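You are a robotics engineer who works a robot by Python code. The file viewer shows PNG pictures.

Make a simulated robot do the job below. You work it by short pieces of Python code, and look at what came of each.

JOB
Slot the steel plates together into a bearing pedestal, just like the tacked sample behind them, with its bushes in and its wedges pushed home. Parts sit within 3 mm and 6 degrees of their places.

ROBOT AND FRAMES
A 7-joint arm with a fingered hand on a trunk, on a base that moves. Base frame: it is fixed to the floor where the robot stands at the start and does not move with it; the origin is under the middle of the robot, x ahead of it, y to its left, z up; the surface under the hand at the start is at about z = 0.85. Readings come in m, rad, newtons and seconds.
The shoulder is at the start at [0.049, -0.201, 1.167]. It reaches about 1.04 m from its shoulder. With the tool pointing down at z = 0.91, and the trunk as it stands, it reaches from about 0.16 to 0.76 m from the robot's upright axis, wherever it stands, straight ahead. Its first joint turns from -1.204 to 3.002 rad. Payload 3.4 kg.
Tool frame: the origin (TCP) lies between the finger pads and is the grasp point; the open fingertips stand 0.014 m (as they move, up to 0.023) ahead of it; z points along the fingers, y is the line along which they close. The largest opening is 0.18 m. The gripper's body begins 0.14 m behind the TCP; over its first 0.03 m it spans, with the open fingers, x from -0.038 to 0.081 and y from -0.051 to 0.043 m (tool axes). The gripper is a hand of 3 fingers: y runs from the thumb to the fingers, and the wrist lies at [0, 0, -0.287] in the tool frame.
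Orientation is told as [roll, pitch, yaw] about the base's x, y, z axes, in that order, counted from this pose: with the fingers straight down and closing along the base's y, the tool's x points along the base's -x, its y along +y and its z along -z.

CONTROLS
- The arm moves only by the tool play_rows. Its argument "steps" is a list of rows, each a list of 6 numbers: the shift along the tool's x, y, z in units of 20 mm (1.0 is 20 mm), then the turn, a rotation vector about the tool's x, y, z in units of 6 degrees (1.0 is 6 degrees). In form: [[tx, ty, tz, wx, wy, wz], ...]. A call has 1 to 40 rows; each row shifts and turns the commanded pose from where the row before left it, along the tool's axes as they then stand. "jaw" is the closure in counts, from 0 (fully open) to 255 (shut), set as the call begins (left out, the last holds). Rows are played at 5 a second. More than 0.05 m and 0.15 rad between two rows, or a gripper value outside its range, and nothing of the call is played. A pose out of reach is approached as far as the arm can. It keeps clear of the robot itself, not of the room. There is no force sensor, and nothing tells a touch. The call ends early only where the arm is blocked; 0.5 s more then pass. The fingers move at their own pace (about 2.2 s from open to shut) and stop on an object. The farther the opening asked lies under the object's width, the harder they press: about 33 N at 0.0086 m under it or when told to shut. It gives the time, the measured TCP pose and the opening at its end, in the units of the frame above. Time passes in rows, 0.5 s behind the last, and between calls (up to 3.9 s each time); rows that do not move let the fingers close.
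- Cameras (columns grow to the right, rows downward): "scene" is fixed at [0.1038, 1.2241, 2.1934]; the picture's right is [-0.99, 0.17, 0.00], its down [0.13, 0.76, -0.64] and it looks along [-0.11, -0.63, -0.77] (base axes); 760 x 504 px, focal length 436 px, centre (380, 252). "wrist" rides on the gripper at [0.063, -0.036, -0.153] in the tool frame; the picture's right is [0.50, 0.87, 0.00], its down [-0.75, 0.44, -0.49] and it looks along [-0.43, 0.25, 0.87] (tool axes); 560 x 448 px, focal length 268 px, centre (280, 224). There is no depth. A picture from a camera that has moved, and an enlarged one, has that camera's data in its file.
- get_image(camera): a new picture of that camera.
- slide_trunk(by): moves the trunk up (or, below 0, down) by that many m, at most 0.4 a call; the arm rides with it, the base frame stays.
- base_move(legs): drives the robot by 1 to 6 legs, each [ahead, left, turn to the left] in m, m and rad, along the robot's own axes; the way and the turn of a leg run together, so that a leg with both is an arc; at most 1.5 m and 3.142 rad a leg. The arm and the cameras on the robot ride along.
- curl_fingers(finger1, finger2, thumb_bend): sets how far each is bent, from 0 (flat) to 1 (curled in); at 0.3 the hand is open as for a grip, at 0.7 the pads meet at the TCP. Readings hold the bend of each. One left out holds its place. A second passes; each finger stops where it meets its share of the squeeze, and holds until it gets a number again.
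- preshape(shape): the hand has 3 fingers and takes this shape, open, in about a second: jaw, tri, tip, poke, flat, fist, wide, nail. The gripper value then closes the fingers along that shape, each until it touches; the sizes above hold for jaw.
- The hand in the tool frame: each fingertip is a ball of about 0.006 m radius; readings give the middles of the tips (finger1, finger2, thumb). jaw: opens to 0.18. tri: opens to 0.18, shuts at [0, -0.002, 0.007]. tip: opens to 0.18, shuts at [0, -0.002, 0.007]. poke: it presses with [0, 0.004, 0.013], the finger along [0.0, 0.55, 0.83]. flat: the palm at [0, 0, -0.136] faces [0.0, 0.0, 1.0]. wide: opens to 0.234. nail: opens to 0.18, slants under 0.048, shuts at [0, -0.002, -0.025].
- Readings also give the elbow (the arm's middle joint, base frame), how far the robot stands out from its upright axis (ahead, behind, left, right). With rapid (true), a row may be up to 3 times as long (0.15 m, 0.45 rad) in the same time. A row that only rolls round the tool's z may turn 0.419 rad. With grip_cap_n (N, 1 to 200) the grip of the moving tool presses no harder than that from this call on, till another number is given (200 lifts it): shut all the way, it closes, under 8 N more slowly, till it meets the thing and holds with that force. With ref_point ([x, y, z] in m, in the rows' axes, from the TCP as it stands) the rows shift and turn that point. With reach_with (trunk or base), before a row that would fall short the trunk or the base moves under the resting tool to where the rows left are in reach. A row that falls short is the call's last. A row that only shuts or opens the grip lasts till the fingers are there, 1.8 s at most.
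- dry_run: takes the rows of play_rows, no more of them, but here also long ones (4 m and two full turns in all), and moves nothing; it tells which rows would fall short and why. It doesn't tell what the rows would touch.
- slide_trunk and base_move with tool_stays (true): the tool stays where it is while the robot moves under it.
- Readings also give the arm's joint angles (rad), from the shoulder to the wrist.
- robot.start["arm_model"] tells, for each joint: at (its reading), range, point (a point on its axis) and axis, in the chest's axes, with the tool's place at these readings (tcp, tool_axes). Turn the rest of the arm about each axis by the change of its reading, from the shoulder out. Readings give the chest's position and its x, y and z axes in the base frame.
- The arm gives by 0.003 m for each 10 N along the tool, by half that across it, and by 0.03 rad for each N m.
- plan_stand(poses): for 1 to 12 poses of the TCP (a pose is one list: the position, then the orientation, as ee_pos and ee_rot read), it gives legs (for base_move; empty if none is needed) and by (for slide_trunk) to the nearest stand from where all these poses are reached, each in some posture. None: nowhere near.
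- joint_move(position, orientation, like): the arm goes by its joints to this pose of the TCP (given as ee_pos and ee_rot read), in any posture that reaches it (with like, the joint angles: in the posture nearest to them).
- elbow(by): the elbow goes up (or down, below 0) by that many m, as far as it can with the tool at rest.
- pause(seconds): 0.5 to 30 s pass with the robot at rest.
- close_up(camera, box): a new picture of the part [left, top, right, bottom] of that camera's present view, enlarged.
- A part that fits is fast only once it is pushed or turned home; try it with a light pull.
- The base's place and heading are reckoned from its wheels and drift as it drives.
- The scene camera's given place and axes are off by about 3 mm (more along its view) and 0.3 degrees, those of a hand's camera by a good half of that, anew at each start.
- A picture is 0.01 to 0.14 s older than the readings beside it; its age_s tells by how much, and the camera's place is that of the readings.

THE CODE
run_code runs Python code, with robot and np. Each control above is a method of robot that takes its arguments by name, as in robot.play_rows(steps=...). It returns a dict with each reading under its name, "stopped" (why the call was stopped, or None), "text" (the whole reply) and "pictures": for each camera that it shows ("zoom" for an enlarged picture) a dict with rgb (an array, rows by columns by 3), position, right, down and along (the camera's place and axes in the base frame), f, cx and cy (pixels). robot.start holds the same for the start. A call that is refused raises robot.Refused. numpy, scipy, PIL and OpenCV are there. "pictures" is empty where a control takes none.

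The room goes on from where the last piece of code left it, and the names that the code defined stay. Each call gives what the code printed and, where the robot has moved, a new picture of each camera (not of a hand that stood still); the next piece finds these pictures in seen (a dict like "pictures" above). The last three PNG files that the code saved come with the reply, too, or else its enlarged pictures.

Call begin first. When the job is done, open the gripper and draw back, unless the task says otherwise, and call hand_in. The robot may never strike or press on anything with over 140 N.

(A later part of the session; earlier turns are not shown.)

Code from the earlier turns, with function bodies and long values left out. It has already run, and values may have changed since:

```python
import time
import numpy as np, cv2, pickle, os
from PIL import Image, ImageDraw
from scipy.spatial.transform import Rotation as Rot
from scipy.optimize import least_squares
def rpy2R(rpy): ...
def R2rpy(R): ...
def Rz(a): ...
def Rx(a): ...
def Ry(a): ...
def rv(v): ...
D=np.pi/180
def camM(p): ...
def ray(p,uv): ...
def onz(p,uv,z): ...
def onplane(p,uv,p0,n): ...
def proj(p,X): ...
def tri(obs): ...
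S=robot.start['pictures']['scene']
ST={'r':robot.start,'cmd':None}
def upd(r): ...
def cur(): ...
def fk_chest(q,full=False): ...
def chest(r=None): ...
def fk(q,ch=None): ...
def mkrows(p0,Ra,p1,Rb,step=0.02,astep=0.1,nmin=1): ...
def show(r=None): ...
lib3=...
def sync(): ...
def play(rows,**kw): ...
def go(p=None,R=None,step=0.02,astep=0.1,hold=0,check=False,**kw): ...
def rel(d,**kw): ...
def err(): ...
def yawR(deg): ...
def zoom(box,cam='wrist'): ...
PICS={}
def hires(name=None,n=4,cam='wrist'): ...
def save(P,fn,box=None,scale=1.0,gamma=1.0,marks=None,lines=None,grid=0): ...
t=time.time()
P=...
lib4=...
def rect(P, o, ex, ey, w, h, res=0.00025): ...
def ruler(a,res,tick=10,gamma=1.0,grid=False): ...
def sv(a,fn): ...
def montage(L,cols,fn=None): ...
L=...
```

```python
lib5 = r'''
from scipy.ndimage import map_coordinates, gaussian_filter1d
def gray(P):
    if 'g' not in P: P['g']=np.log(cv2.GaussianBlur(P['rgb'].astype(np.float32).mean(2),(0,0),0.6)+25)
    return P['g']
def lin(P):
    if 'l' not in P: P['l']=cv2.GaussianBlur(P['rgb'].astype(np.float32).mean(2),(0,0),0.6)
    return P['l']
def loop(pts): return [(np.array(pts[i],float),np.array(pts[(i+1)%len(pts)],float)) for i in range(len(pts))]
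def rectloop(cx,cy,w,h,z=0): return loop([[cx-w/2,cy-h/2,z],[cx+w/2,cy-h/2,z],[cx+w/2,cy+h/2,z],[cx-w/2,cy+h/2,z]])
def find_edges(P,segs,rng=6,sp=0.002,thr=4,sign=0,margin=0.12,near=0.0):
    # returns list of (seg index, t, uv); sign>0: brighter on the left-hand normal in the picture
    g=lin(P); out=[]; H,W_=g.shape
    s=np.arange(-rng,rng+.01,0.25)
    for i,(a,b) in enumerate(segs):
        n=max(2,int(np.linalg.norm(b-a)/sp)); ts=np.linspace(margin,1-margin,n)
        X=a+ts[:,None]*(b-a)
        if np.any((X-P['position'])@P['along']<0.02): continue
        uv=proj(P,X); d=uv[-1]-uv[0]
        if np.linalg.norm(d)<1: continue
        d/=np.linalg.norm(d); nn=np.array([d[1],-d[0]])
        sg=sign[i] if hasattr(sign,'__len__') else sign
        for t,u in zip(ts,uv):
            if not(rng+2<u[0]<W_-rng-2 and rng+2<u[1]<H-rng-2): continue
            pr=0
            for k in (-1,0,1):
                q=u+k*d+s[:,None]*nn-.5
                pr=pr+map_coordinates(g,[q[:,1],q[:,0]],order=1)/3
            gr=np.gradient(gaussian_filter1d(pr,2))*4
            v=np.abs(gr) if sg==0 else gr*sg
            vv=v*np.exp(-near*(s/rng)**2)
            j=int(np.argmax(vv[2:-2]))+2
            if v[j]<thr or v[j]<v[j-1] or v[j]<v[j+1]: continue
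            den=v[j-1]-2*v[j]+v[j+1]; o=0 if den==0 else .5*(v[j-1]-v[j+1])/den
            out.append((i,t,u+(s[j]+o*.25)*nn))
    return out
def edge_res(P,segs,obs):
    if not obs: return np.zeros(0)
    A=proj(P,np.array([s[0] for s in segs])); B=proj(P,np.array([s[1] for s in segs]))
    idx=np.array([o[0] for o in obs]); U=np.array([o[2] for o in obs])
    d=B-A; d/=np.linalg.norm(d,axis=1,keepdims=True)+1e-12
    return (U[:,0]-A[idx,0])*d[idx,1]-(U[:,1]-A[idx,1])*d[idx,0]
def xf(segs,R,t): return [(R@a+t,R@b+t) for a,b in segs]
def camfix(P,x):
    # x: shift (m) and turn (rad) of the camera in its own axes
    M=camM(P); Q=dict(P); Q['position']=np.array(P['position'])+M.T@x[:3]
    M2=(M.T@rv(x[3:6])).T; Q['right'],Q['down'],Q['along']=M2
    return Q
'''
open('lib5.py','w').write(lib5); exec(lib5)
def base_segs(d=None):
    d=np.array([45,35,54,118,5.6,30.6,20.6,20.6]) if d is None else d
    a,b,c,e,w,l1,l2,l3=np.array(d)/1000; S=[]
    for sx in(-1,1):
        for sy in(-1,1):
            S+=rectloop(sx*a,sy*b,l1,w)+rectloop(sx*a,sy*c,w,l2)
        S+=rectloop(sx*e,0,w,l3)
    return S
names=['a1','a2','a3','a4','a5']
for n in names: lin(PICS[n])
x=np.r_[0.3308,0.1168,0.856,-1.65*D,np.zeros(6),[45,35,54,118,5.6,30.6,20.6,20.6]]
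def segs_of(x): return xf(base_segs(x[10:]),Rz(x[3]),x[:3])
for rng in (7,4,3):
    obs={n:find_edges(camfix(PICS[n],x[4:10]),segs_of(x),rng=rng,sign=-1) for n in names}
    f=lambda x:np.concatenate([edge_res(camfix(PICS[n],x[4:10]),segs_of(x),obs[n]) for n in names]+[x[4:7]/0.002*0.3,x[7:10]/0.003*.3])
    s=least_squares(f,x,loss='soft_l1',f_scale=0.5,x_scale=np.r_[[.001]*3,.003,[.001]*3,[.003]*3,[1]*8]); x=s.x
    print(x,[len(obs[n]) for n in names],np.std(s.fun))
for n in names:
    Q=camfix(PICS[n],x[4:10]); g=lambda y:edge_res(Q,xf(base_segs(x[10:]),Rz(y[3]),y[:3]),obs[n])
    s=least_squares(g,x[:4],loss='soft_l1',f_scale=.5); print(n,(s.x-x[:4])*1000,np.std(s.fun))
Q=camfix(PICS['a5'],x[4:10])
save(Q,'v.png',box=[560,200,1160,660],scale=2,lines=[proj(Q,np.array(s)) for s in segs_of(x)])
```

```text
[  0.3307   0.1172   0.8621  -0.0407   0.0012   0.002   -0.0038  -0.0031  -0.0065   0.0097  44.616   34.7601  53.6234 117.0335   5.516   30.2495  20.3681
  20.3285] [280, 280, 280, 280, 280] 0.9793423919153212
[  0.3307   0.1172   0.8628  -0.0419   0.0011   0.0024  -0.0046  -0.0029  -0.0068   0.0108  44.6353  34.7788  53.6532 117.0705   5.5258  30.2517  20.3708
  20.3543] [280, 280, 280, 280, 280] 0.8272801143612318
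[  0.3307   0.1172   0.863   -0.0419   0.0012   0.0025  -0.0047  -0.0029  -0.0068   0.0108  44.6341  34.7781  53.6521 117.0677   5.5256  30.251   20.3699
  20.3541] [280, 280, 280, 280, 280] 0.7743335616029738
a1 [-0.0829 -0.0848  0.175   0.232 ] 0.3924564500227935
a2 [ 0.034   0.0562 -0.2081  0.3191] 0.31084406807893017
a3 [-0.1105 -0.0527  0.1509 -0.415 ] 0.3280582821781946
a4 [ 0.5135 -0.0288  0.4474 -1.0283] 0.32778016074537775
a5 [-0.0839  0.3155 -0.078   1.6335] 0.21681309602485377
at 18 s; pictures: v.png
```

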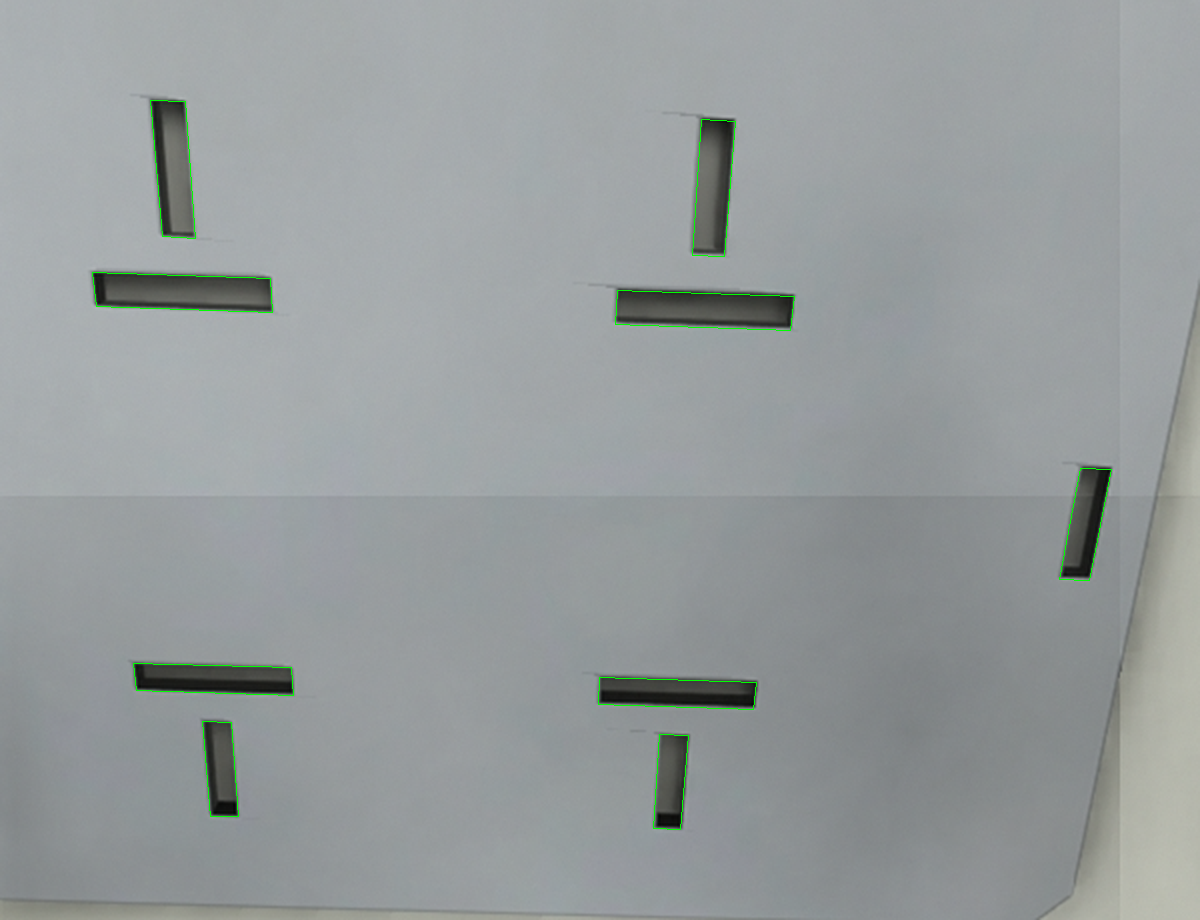

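```python
def lookpose(target,yaw,tilt_axis,tilt,dist):
    R=rv(np.array(tilt_axis,float)/np.linalg.norm(tilt_axis)*tilt*D)@yawR(yaw)
    return np.array(target)-R[:,2]*dist,R
views=[('a6',-90,[1,0,0],28,0.16),('a7',-40,[0,1,0],-25,0.16),('a8',0,[0,1,0],22,0.16),('a9',60,[1,0,0],25,0.15),('a10',20,[1,0,0],-20,0.15),('a11',-20,[1,0,0],0,0.07)]
for nm,y,ax,t,d in views:
    p,R=lookpose([0.34,0.12,0.856],y,ax,t,d)
    try:
        go(p,R,check=True,astep=0.14,hold=2); show(); print(err())
        P=hires(nm,4)
    except RuntimeError as e: print(nm,e)
montage([cv2.resize(PICS[n]['rgb'],(560,448),interpolation=cv2.INTER_AREA) for n,*_ in views if n in PICS],3,'v.png')
```

```text
t 21.1 pos [0.3408 0.0409 0.997 ] rpy° [  0.23  28.13 -90.18] w 0.1799 q [ 2.9   0.35 -2.33  2.51  2.78 -0.32  1.  ]  
(array([ 0.8, -4. , -0.3]), array([ 0.13, -0.2 , -0.29]))
would fall short: row 3, 5 (row 3: joint 1, 4 at its end (1 is at the shoulder); short by 0.013 m and 0.122 rad; another posture of the arm reaches the last pose; with reach_with the robot looks for a place from which the rows are in reach)
fingertips at the last pose, as now bent (base frame): [[0.247, 0.21, 0.979], [0.362, 0.103, 1.033], [0.221, 0.046, 0.967]]
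a7 reach
t 24.8 pos [0.4009 0.1177 1.0032] rpy° [-0.17 22.   -0.17] w 0.1799 q [ 2.15  0.14 -1.73  1.73  2.41 -1.46 -0.1 ]  
(array([ 1. , -2.3, -1.1]), array([-0.16,  0.  , -0.11]))
t 29.1 pos [0.342  0.055  0.9907] rpy° [ 13.24 -21.37  57.47] w 0.1799 q [ 2.84  0.32 -2.26  2.5   2.57 -0.35 -1.38]  
(array([ 2. , -1.6, -1.2]), array([-0.03,  0.14,  0.01]))
t 32.1 pos [0.34   0.1702 0.993 ] rpy° [-19.02   6.65  18.91] w 0.1799 q [ 2.62 -0.35 -1.89  1.73  2.55 -1.32 -0.32]  
(array([ 0. , -1.1, -4. ]), array([-0.11, -0.11,  0.04]))
t 33.9 pos [0.3405 0.1183 0.9235] rpy° [ -0.17   0.   -20.  ] w 0.1799 q [ 2.59 -0.06 -2.02  2.23  2.26 -0.76  0.54]  
(array([ 0.5, -1.7, -2.5]), array([-0.16,  0.06,  0.  ]))
at 34 s; pictures: scene, wrist, v.png
```

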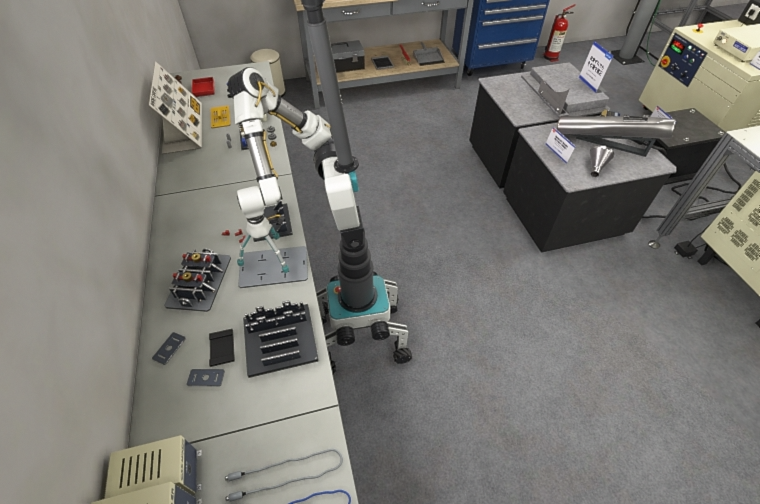

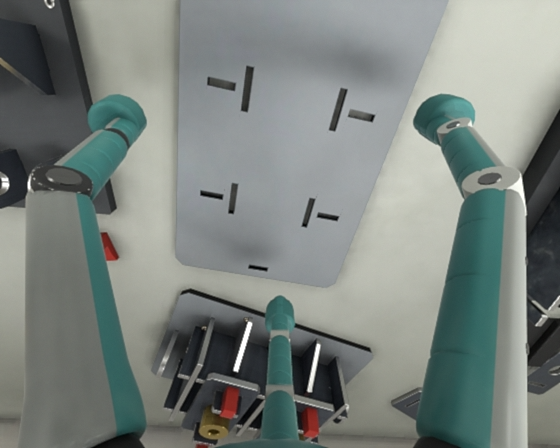

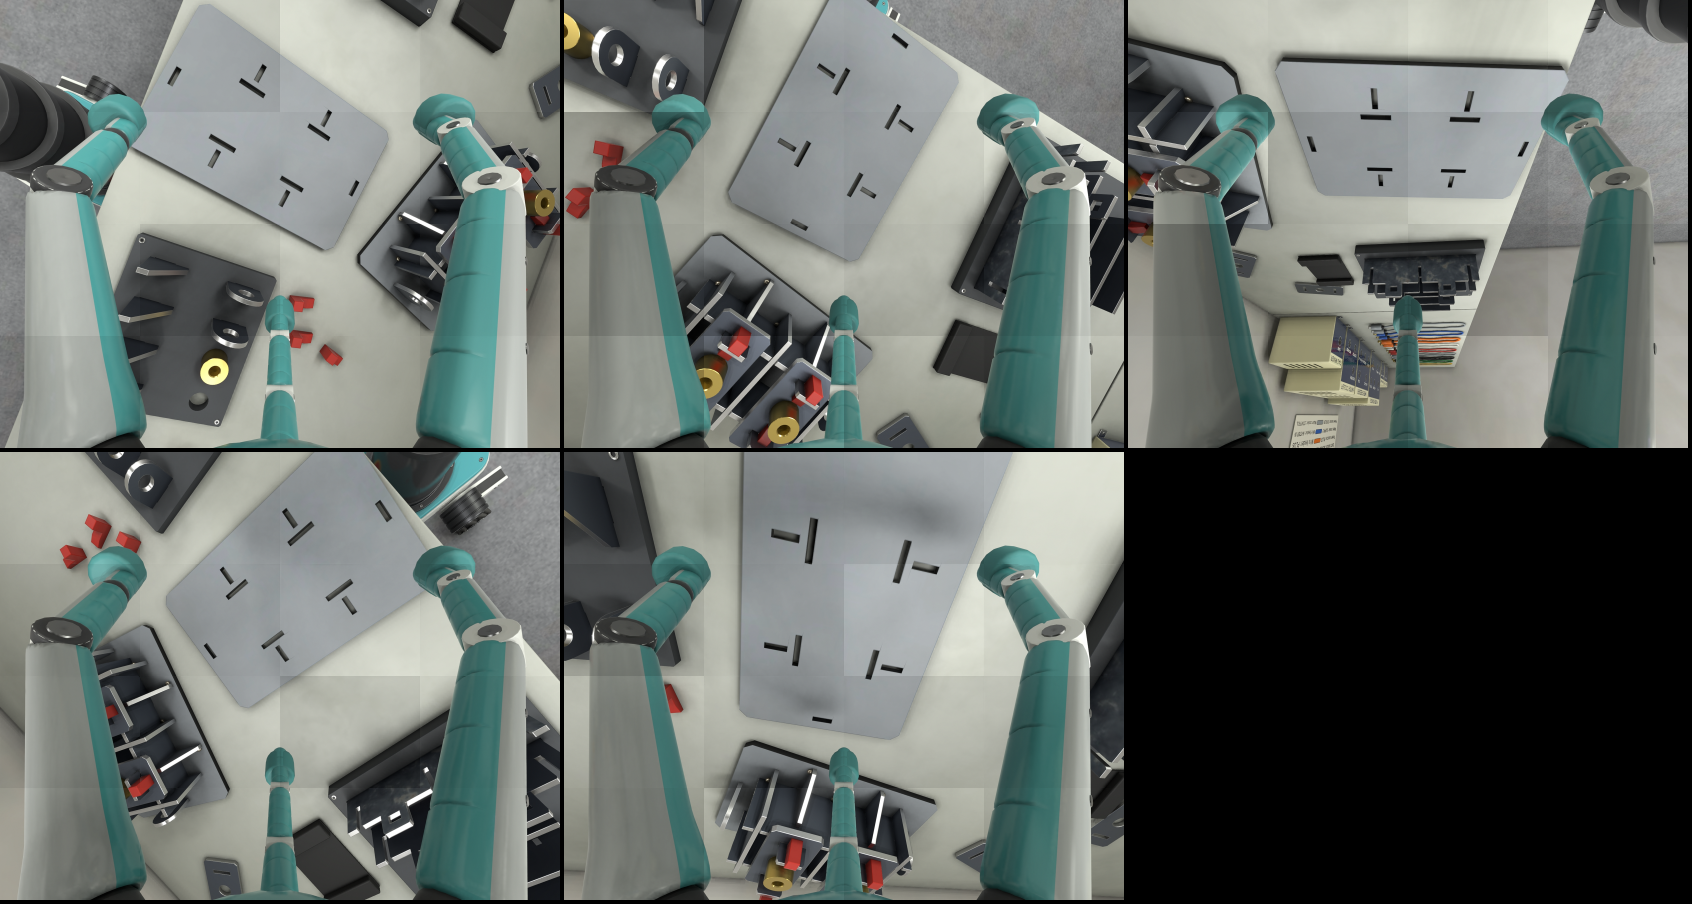

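```python
names=['a1','a2','a3','a4','a5','a6','a8','a9','a10','a11']
for n in names: lin(PICS[n])
NV=len(names)
x=np.r_[0.3308,0.1168,0.856,-1.65*D,np.zeros(6),[45,35,54,118,5.6,30.6,20.6,20.6],np.zeros(6*NV),0]
def cam_of(x,i):
    Q=camfix(camfix(PICS[names[i]],x[4:10]),x[18+6*i:24+6*i]); Q['f']=Q['f']*(1+x[-1]); return Q
def segs_of(x): return xf(base_segs(x[10:18]),Rz(x[3]),x[:3])
sc=np.r_[[.001]*3,.003,[.001]*3,[.003]*3,[1]*8,np.tile([.0003]*3+[.001]*3,NV),.001]
for rng in (10,4):
    obs=[find_edges(cam_of(x,i),segs_of(x),rng=rng,sign=-1,sp=0.004) for i in range(NV)]
    def f(x):
        S_=segs_of(x)
        e=np.concatenate([edge_res(cam_of(x,i),S_,obs[i]) for i in range(NV)])
        e=np.sign(e)*np.sqrt(2*.25*(np.sqrt(1+e**2/.25)-1))/0.6
        return np.r_[e,x[4:7]/0.002,x[7:10]/0.003,x[18:-1]/np.tile([.0004]*3+[.001]*3,NV),x[-1]/0.0002]
    s=least_squares(f,x,x_scale=sc,max_nfev=15); x=s.x
    print(x[:18],x[-1],[len(o) for o in obs],np.std(s.fun))
print(x[18:-1].reshape(-1,6)*1000)
cov=np.linalg.inv(s.jac.T@s.jac); print(np.sqrt(np.diag(cov))[:18]*1000)
for n in names[:3]:
    P=PICS[n]; p,R=P['tool']; print(R.T@(P['position']-p), (camM(P)@R).ravel())
```

```text
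[  0.3306   0.1169   0.8577  -0.0279   0.0001   0.0009   0.0002   0.0016  -0.001   -0.0016  44.6681  34.7614  53.617  117.1563   5.5069  30.2746  20.3803
  20.3098] -2.4739022640562973e-05 [156, 156, 156, 156, 156, 156, 146, 147, 153, 142] 0.5425657546732999
[  0.3306   0.1169   0.8577  -0.0283   0.0001   0.001    0.0001   0.0017  -0.0009  -0.0012  44.6689  34.7632  53.6231 117.1497   5.509   30.2613  20.351
  20.2978] -2.1679998746096687e-05 [156, 156, 156, 156, 156, 156, 156, 156, 156, 142] 0.4071616997053971
[[ 0.012   0.2541  0.1103 -0.5545  0.0239 -0.2189]
 [ 0.2611  0.055  -0.3544 -0.1937  0.4574  0.3052]
 [ 0.0581  0.1966 -0.1163 -0.4729  0.3038 -0.423 ]
 [-0.0118 -0.2954  0.2648  0.7438  0.1703 -1.0822]
 [ 0.1829  0.3654  0.0216 -0.8097  0.1934  1.5893]
 [ 0.0083 -0.5506  0.1875  1.0891  0.1399 -1.0876]
 [-0.3063 -0.3412  0.3449  0.131  -0.86   -0.3568]
 [ 0.0018 -0.2776 -0.1756  0.7891  0.46   -0.2316]
 [-0.1462  0.672  -0.5278 -0.1756 -0.0611  0.5068]
 [-0.0579 -0.0413  0.2495 -0.3638 -0.9307  0.8675]]
[  0.1747   0.1716   0.5797   1.3842   0.2041   0.4159   1.1908   0.5006   0.7762   1.2469 171.9569 134.1338 207.0426 450.4731  23.7446 119.754   83.2455
  88.9743]
[ 0.0616 -0.0365 -0.1519] [ 0.5004  0.8658 -0.0002 -0.7543  0.436  -0.4907 -0.4248  0.2458  0.8713]
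[ 0.0636 -0.0355 -0.1535] [ 0.5008  0.8656  0.002  -0.7524  0.4363 -0.4934 -0.428   0.2455  0.8699]
[ 0.0623 -0.0368 -0.1527] [ 0.4982  0.8672  0.0003 -0.7549  0.434  -0.4917 -0.4265  0.2447  0.8708]
at 34 s; pictures: none, as the robot has not moved
```

```python
c0=2*s.cost
xs=x.copy()
def f2(x): return np.r_[f(x),(x[13]-118)/0.01]
s2=least_squares(f2,x,x_scale=sc,max_nfev=25); print(c0,2*s2.cost,s2.x[:18])
cmds={'a1':([0.33,0.10,1.0],yawR(0)),'a2':([0.34,0.12,0.97],yawR(60)),'a3':([0.36,0.12,1.0],yawR(120)),'a4':([0.34,0.12,0.97],yawR(-60)),'a5':([0.35,0.12,1.0],yawR(-120))}
for nm,y,ax,t,d in views: cmds[nm]=lookpose([0.34,0.12,0.856],y,ax,t,d)
tc=np.mean([PICS[n]['tool'][1].T@(PICS[n]['position']-PICS[n]['tool'][0]) for n in names],0)
Rc=Rot.from_matrix([PICS[n]['tool'][1].T@camM(PICS[n]).T for n in names]).mean().as_matrix()
print(tc,Rc.T)
for xx in (xs,s2.x):
  print()
  for i,n in enumerate(names):
    P=PICS[n]; Q=camfix(P,xx[18+6*i:24+6*i])
    def tool(Q):
        R=camM(Q).T@Rc.T; return Q['position']-R@tc,R
    pt,Rt=tool(Q); pc_,Rc_=tool(P); pe,Re=P['tool']; pm,Rm=cmds[n]
    dr=lambda A,B:np.round(Rot.from_matrix(A@B.T).as_rotvec()*1000,1)
    print(n,'true-cmd',np.round((pt-pm)*1000,1),dr(Rt,Rm),' cam-true',np.round((pc_-pt)*1000,1),dr(Rc_,Rt),' ee-true',np.round((pe-pt)*1000,1),dr(Re,Rt))
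```

```text
267.4869895833801 271.04373106588616 [  0.3305   0.117    0.8577  -0.0283   0.0001   0.0015  -0.0019   0.0017  -0.0009  -0.0012  44.9928  35.0157  54.0125 117.9996   5.549   30.4809  20.4988
  20.445 ]
[ 0.0623 -0.036  -0.1532] [[ 0.5001  0.8659  0.0001]
 [-0.7536  0.4353 -0.4925]
 [-0.4265  0.2462  0.8703]]

a1 true-cmd [ 0.6 -3.1 -0.8] [-1.5 -0.6 -0.5]  cam-true [-0.3 -0.2 -0.1] [-0.2  0.5 -0.2]  ee-true [-0.7  0.4  1.4] [ 0.5 -1.4 -0.5]
a2 true-cmd [ 1.5 -1.3 -2. ] [ 0.3 -0.8 -4.6]  cam-true [ 0.3  0.1 -0.3] [-0.2 -0.5  0. ]  ee-true [ 1.3  0.8 -0.7] [-1.2  1.3 -0.6]
a3 true-cmd [ 1.4 -0.6 -2.3] [-1.1  1.3 -4.2]  cam-true [ 0.2 -0.  -0.2] [-0.2 -0.4 -0.5]  ee-true [-0.7 -0.4  0.4] [0.1 0.4 1.8]
a4 true-cmd [ 1.8  0.2 -0.4] [-0.2  2.5 -2.1]  cam-true [ 0.2 -0.1  0.4] [-0.  -0.8 -1. ]  ee-true [-0.1 -0.7 -0.4] [ 0.1 -0.2 -0.7]
a5 true-cmd [ 1.8 -0.2 -1.9] [-0.5 -0.8  1. ]  cam-true [-0.2  0.5 -0.2] [0.8 1.  1.3]  ee-true [-0.2 -0.3 -1.1] [ 1.8  1.1 -1.6]
a6 true-cmd [ 1.1 -4.3 -0.2] [ 0.9 -2.1 -4.7]  cam-true [ 0.3 -0.7  0.2] [-0.7 -0.3 -1.3]  ee-true [-0.3  0.3 -0.1] [ 1.4 -1.4 -0.4]
a8 true-cmd [ 1.1 -1.9 -1.7] [-2.8  1.7 -2.3]  cam-true [0.1 0.5 0.5] [ 0.8  0.3 -0.2]  ee-true [-0.1 -0.4  0.6] [-0.  -1.7  0.4]
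a9 true-cmd [ 2.1 -1.6 -1.4] [-0.3  1.9  0.8]  cam-true [0.1 0.4 0.2] [ 0.8 -0.1 -0.5]  ee-true [-0.1 -0.   0.1] [-0.2  0.6 -0.7]
a10 true-cmd [ 1.3 -1.  -4.2] [-1.6 -1.2 -0.5]  cam-true [-0.3 -0.4 -0.7] [-0.3  0.1  0.5]  ee-true [-1.3 -0.1  0.2] [-0.3 -0.8  1.2]
a11 true-cmd [ 0.2 -1.8 -2.4] [-2.6  1.1 -0.8]  cam-true [-0.2  0.2  0.2] [0.3 0.4 1.2]  ee-true [ 0.3  0.1 -0.1] [-0.2 -0.   0.9]

a1 true-cmd [ 0.5 -3.2 -0.7] [-1.6 -0.6 -0.5]  cam-true [-0.2 -0.1 -0.1] [-0.1  0.5 -0.2]  ee-true [-0.6  0.5  1.3] [ 0.6 -1.4 -0.5]
a2 true-cmd [ 1.5 -1.3 -2.1] [ 0.3 -0.8 -4.6]  cam-true [ 0.4  0.  -0.2] [-0.2 -0.6  0. ]  ee-true [ 1.3  0.8 -0.6] [-1.2  1.3 -0.6]
a3 true-cmd [ 1.4 -0.6 -2.2] [-1.   1.3 -4.2]  cam-true [ 0.1 -0.1 -0.3] [-0.3 -0.4 -0.5]  ee-true [-0.7 -0.4  0.3] [-0.   0.5  1.8]
a4 true-cmd [ 1.8  0.2 -0.5] [-0.2  2.5 -2.1]  cam-true [ 0.2 -0.1  0.6] [-0.1 -0.9 -1. ]  ee-true [-0.1 -0.7 -0.3] [ 0.  -0.3 -0.7]
a5 true-cmd [ 1.8 -0.2 -1.9] [-0.5 -0.8  1. ]  cam-true [-0.3  0.4 -0.3] [0.8 1.  1.3]  ee-true [-0.2 -0.3 -1.1] [ 1.9  1.2 -1.6]
a6 true-cmd [ 1.1 -4.5 -0.1] [ 0.9 -2.1 -4.7]  cam-true [ 0.3 -0.5  0.1] [-0.7 -0.3 -1.3]  ee-true [-0.3  0.5 -0.2] [ 1.4 -1.4 -0.4]
a8 true-cmd [ 1.1 -1.9 -1.5] [-2.7  1.7 -2.3]  cam-true [0.  0.4 0.3] [ 0.8  0.4 -0.2]  ee-true [-0.2 -0.4  0.4] [-0.1 -1.6  0.4]
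a9 true-cmd [ 2.1 -1.6 -1.3] [-0.2  1.9  0.8]  cam-true [0.1 0.4 0.1] [ 0.7 -0.1 -0.5]  ee-true [-0.1  0.   0. ] [-0.2  0.5 -0.7]
a10 true-cmd [ 1.3 -0.9 -4.1] [-1.5 -1.2 -0.5]  cam-true [-0.3 -0.5 -0.8] [-0.4  0.1  0.5]  ee-true [-1.3 -0.2  0.1] [-0.4 -0.8  1.2]
a11 true-cmd [ 0.2 -1.8 -2.8] [-2.6  1.2 -0.8]  cam-true [-0.2  0.2  0.7] [0.3 0.3 1.2]  ee-true [0.3 0.1 0.3] [-0.2 -0.2  0.9]
at 34 s; pictures: none, as the robot has not moved
```

```python
CF=s2.x[4:10].copy(); BASE=(Rz(s2.x[3]),s2.x[:3].copy()); TC0,RC0=tc,Rc
lib6 = r'''
def shot(name=None,n=4):
    P=camfix(hires(None,n),CF); P['cmd']=ST['cmd']; lin(P)
    if name:
        PICS[name]=P; pickle.dump({k:v for k,v in P.items() if k not in 'lg'},open(name+'.pk','wb'))
    return P
# camera in the tool frame (calibrated)
_c=camfix({'position':TC0,'right':RC0[:,0],'down':RC0[:,1],'along':RC0[:,2]},CF)
TC=np.array(_c['position']); RC=camM(_c).T
def tool_of(P):
    R=camM(P).T@RC.T; return np.array(P['position'])-R@TC,R
def intool(P):
    Q=dict(P); Q['position']=TC; Q['right'],Q['down'],Q['along']=RC.T; return Q
def small(P,s=1): return cv2.resize(P['rgb'],(int(560*s),int(448*s)),interpolation=cv2.INTER_AREA)
'''
open('lib6.py','w').write(lib6); exec(lib6)
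pickle.dump((CF,BASE,TC0,RC0),open('cal.pk','wb'))
for n in names: PICS[n]=camfix(PICS[n],CF)
go([0.36,0.12,1.02],yawR(-30),check=True)
for nm,p,y in [('s1',[0.55,0.15,1.02],-30),('s2',[0.60,0.08,1.02],50),('s3',[0.62,0.22,1.02],-125)]:
    go(p,yawR(y),check=True,astep=0.14,hold=2); show()
    P=shot(nm); save(P,nm+'.png',box=[500,100,1750,1300],gamma=0.7)
```

```text
t 39.0 pos [0.5481 0.1488 1.0181] rpy° [ -0.17  -0.11 -30.25] w 0.1799 q [ 2.32 -0.04 -1.96  1.5   2.28 -1.29  0.25]  
t 42.1 pos [0.6028 0.0801 1.0184] rpy° [ 0.34  0.   49.96] w 0.1799 q [ 2.14  0.15 -1.8   1.48  2.05 -1.47 -1.19]  
t 47.1 pos [0.6222 0.2205 1.0181] rpy° [   0.06   -0.29 -125.13] w 0.1799 q [ 2.11 -0.31 -1.9   0.89  2.18 -1.51  1.72]
at 47 s; pictures: scene, wrist, s1.png, s2.png, s3.png
```

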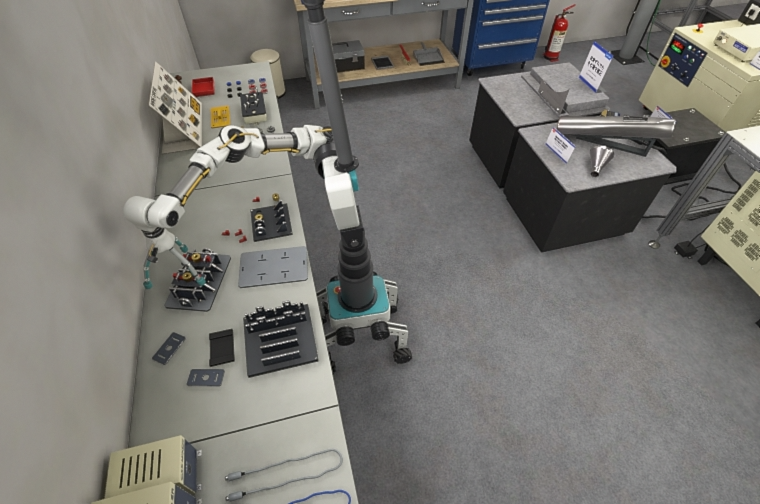

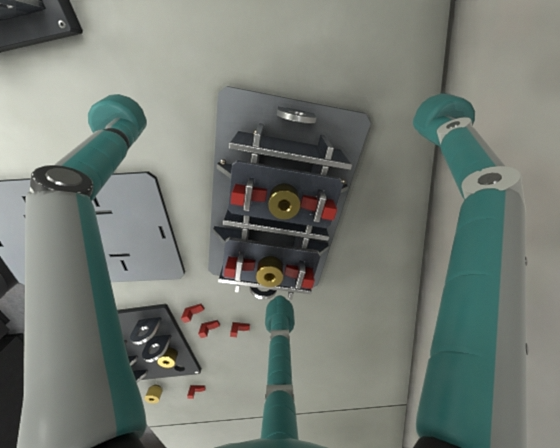

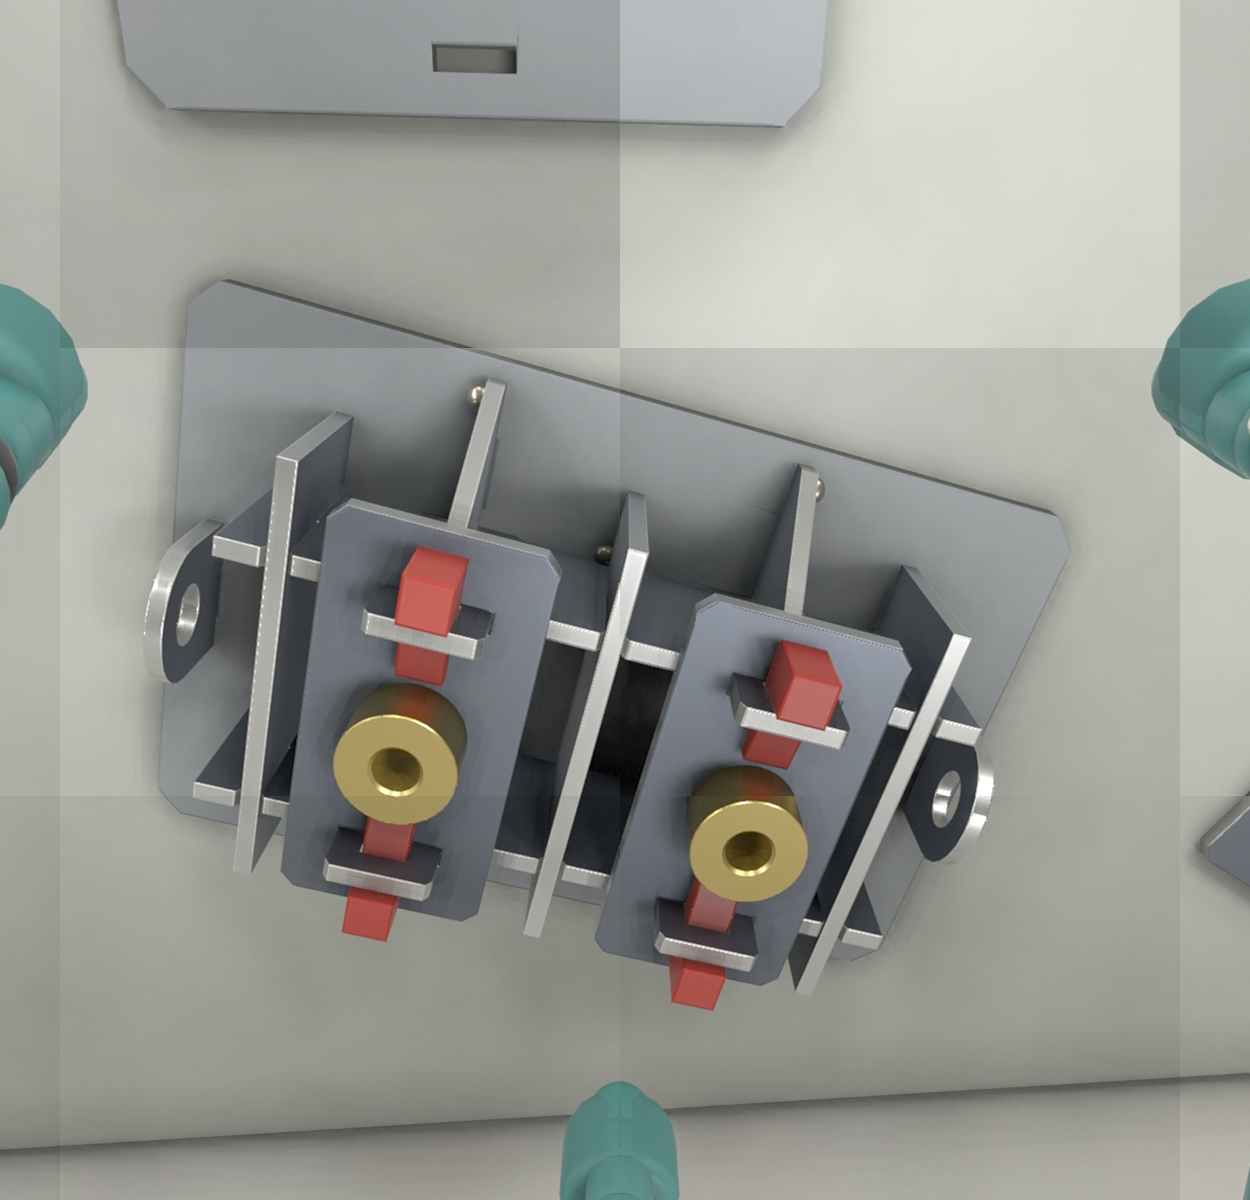

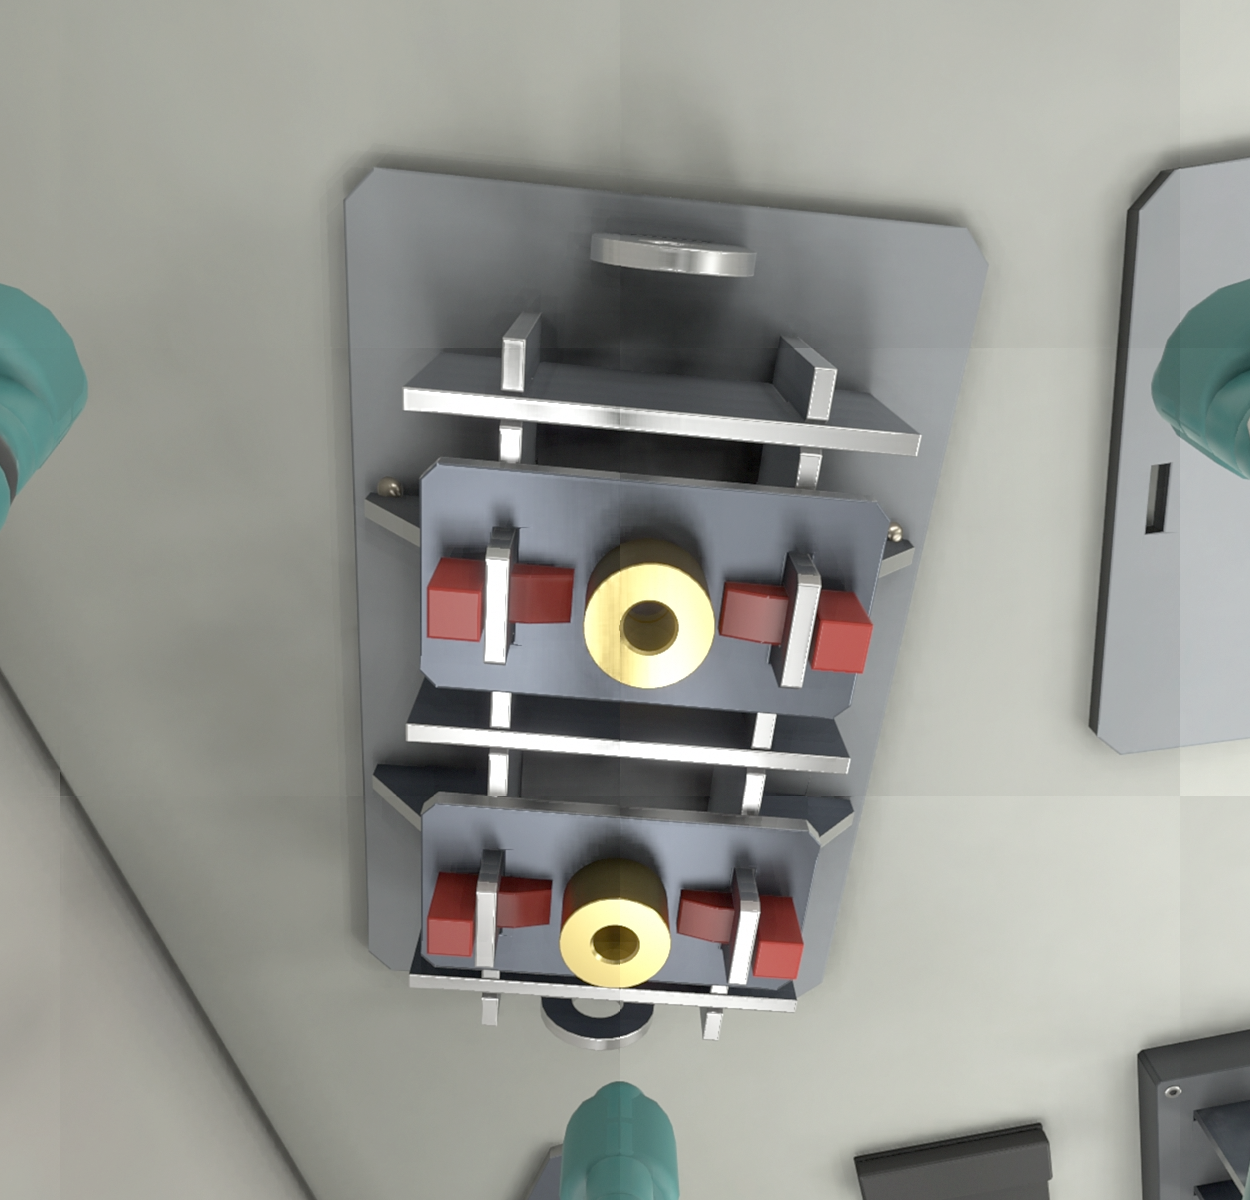

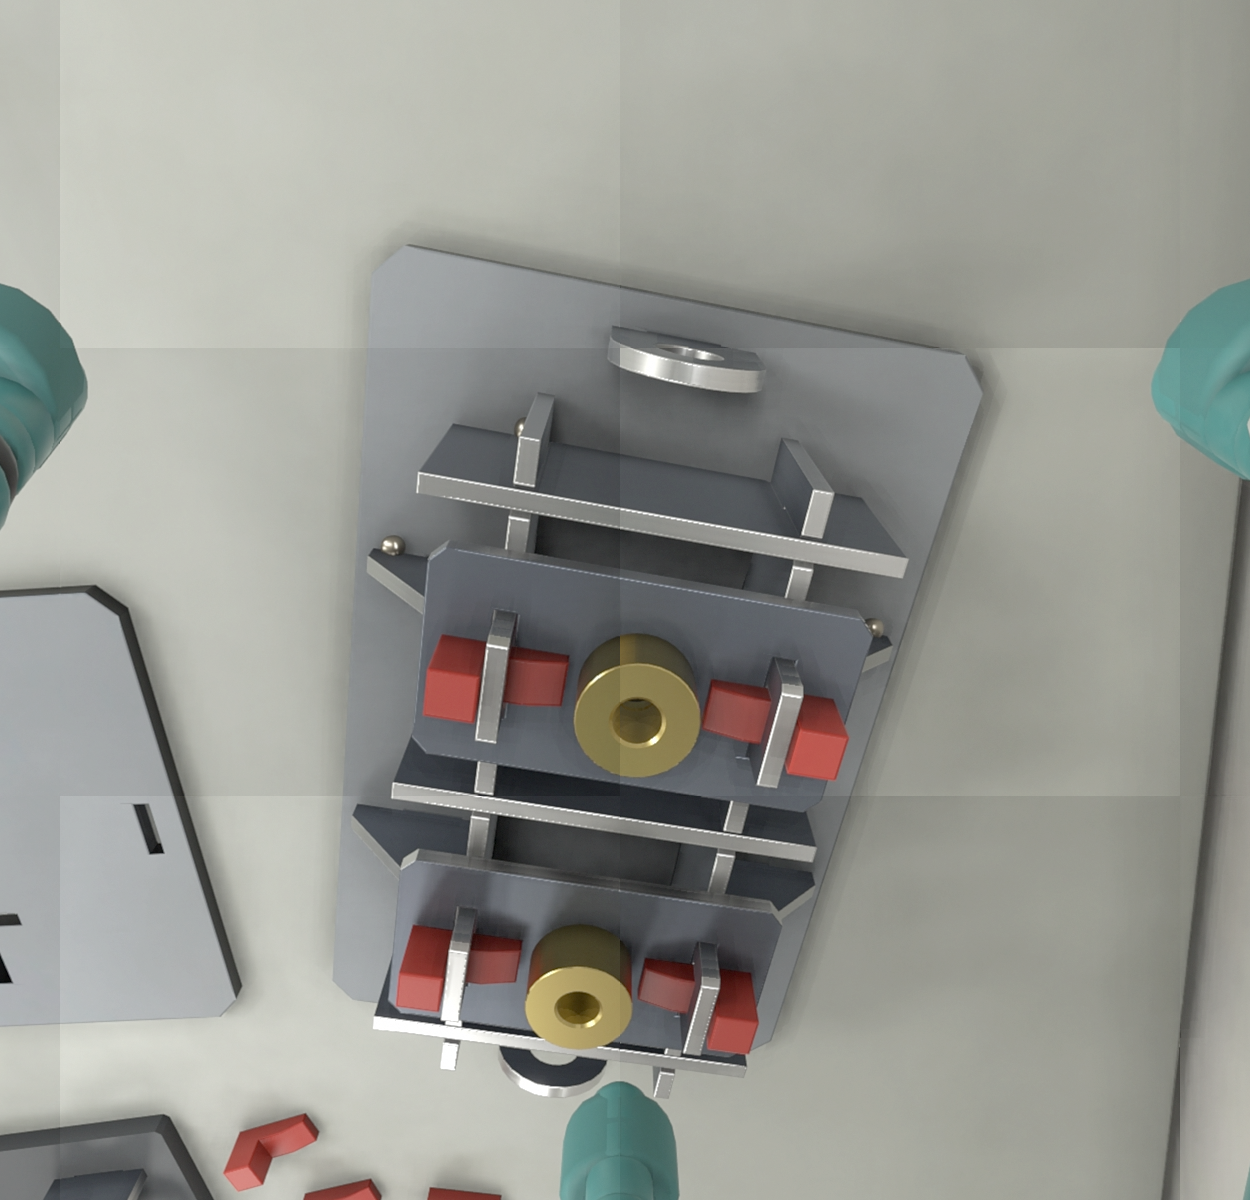

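```python
go([0.45,0.25,1.03],yawR(-40),check=True,astep=0.14)
for nm,p,y in [('r1',[0.33,0.33,1.02],60),('r2',[0.30,0.44,1.02],-20),('r3',[0.33,0.50,1.02],-110)]:
  try:
    go(p,yawR(y),check=True,astep=0.14,hold=2); show()
    P=shot(nm); save(P,nm+'.png',box=[450,0,1800,1300],gamma=0.6)
  except RuntimeError as e: print(e)
```

```text
t 53.6 pos [0.33   0.3287 1.0163] rpy° [ 0.06  0.23 59.99] w 0.1799 q [ 2.   -0.36 -1.43  1.58  1.88 -1.59 -0.65]  
would fall short: row 3, 4, 5, 6, 7, 8, 9, 10 (row 3: joint 2 at its end (1 is at the shoulder); short by 0.012 m and 0.122 rad; no clear posture reaches the last pose from here; it does with the base 0.0 m ahead and 0.1 to the left; it does with the tool turned by [0.471, 0.227, 0.0] rad about the base axes; with reach_with the robot looks for a place from which the rows are in reach)
fingertips at the last pose, as now bent (base frame): [[0.24, 0.512, 1.01], [0.396, 0.455, 1.011], [0.269, 0.348, 1.011]]
reach
would fall short: row 3, 4, 5, 6, 7, 8, 9, 10, 11, 12, 13, 14, 15, 17, 20, 22 (row 3: joint 2 at its end (1 is at the shoulder); short by 0.004 m and 0.052 rad; no clear posture reaches the last pose from here; it does with the base 0.0 m ahead and 0.2 to the left; with reach_with the robot looks for a place from which the rows are in reach)
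fingertips at the last pose, as now bent (base frame): [[0.405, 0.56, 1.01], [0.348, 0.404, 1.011], [0.242, 0.532, 1.01]]
reach
at 54 s; pictures: scene, wrist, r1.png
```

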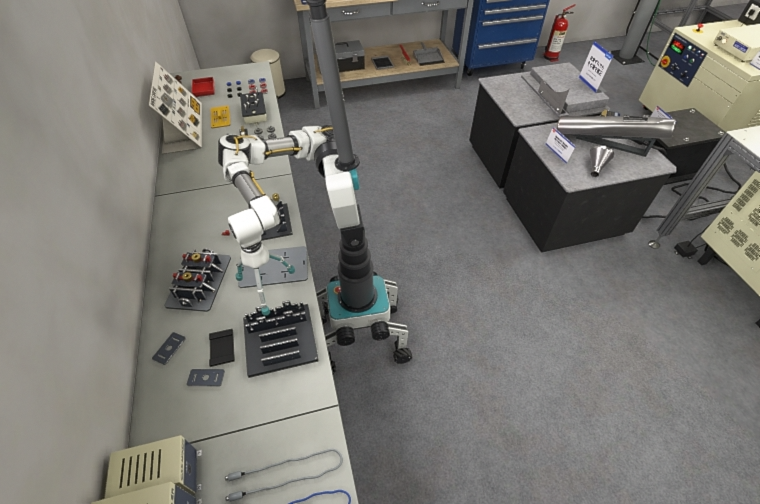

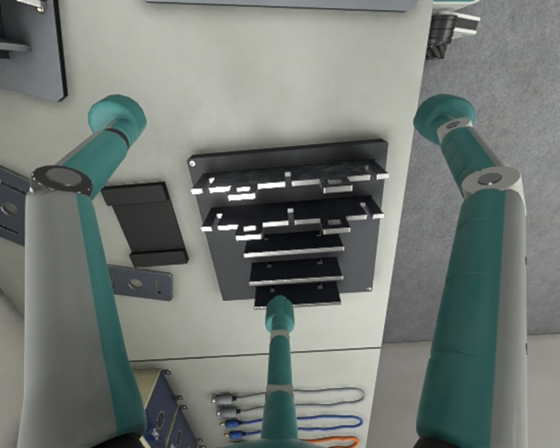

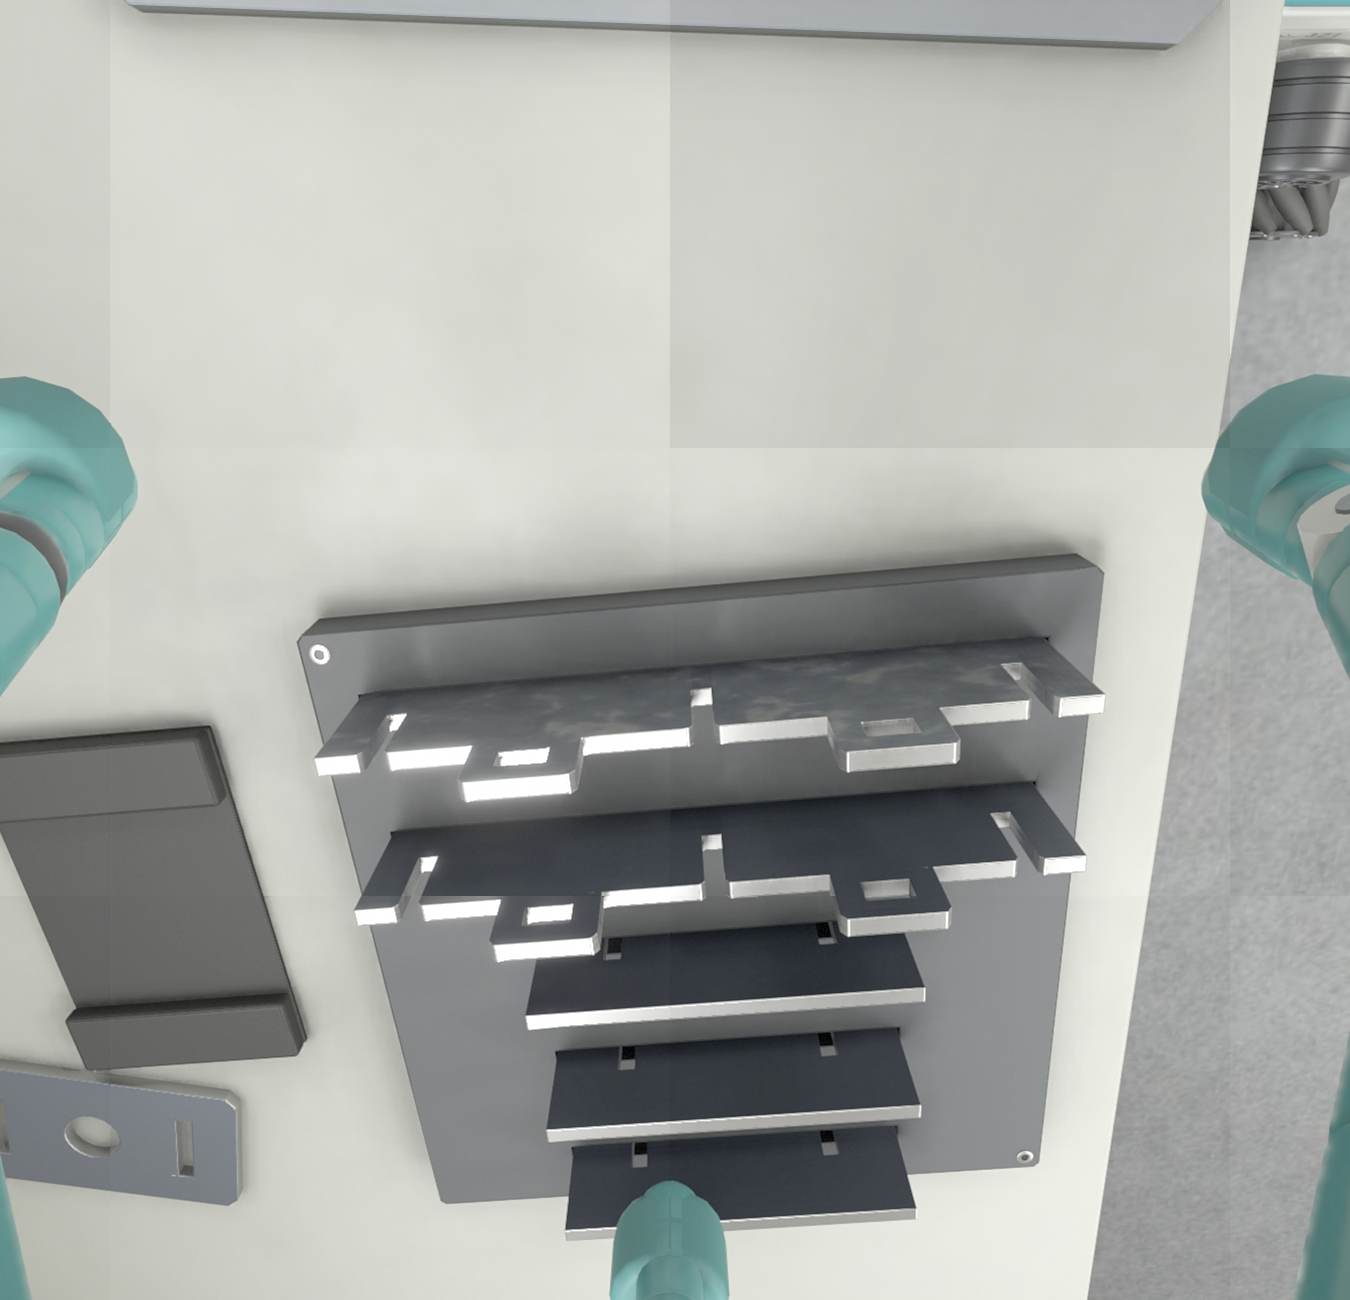

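```python
go([0.42,0.25,1.06],yawR(0),check=True,astep=0.14)
L=[]
def handpic():
    p,R=cur(); uv=proj(S,p+[0,0,0.06]); z=zoom([uv[0]-60,uv[1]-45,uv[0]+60,uv[1]+45],'scene'); return z['rgb'][:448,100:660]
for j in (100,160,200,230,255):
    r=play([[0]*6]*3,jaw=j); print(j,r['grip_width'],r['bend'],r['fingertips'])
    if j in (160,230,255): L+=[robot.get_image(camera='wrist')['pictures']['wrist']['rgb'],handpic()]
montage(L,2,'v.png')
```

```text
100 0.1097 [0.46, 0.46, 0.46] [[0.0523, 0.0303, 0.0082], [-0.0528, 0.0299, 0.0083], [0.0005, -0.0611, 0.0081]]
160 0.066 [0.55, 0.55, 0.55] [[0.0344, 0.0201, 0.0075], [-0.0344, 0.0198, 0.0076], [-0.0001, -0.039, 0.0069]]
200 0.0401 [0.62, 0.62, 0.61] [[0.023, 0.0129, 0.0071], [-0.022, 0.0133, 0.0067], [0.0, -0.025, 0.0069]]
230 0.0183 [0.66, 0.66, 0.66] [[0.0133, 0.0082, 0.0072], [-0.0128, 0.0071, 0.0068], [-0.0003, -0.015, 0.0073]]
255 0.0002 [0.71, 0.7, 0.74] [[0.0023, 0.0041, 0.0067], [-0.0042, 0.004, 0.0069], [-0.0002, -0.002, 0.004]]
at 63 s; pictures: scene, wrist, v.png
```

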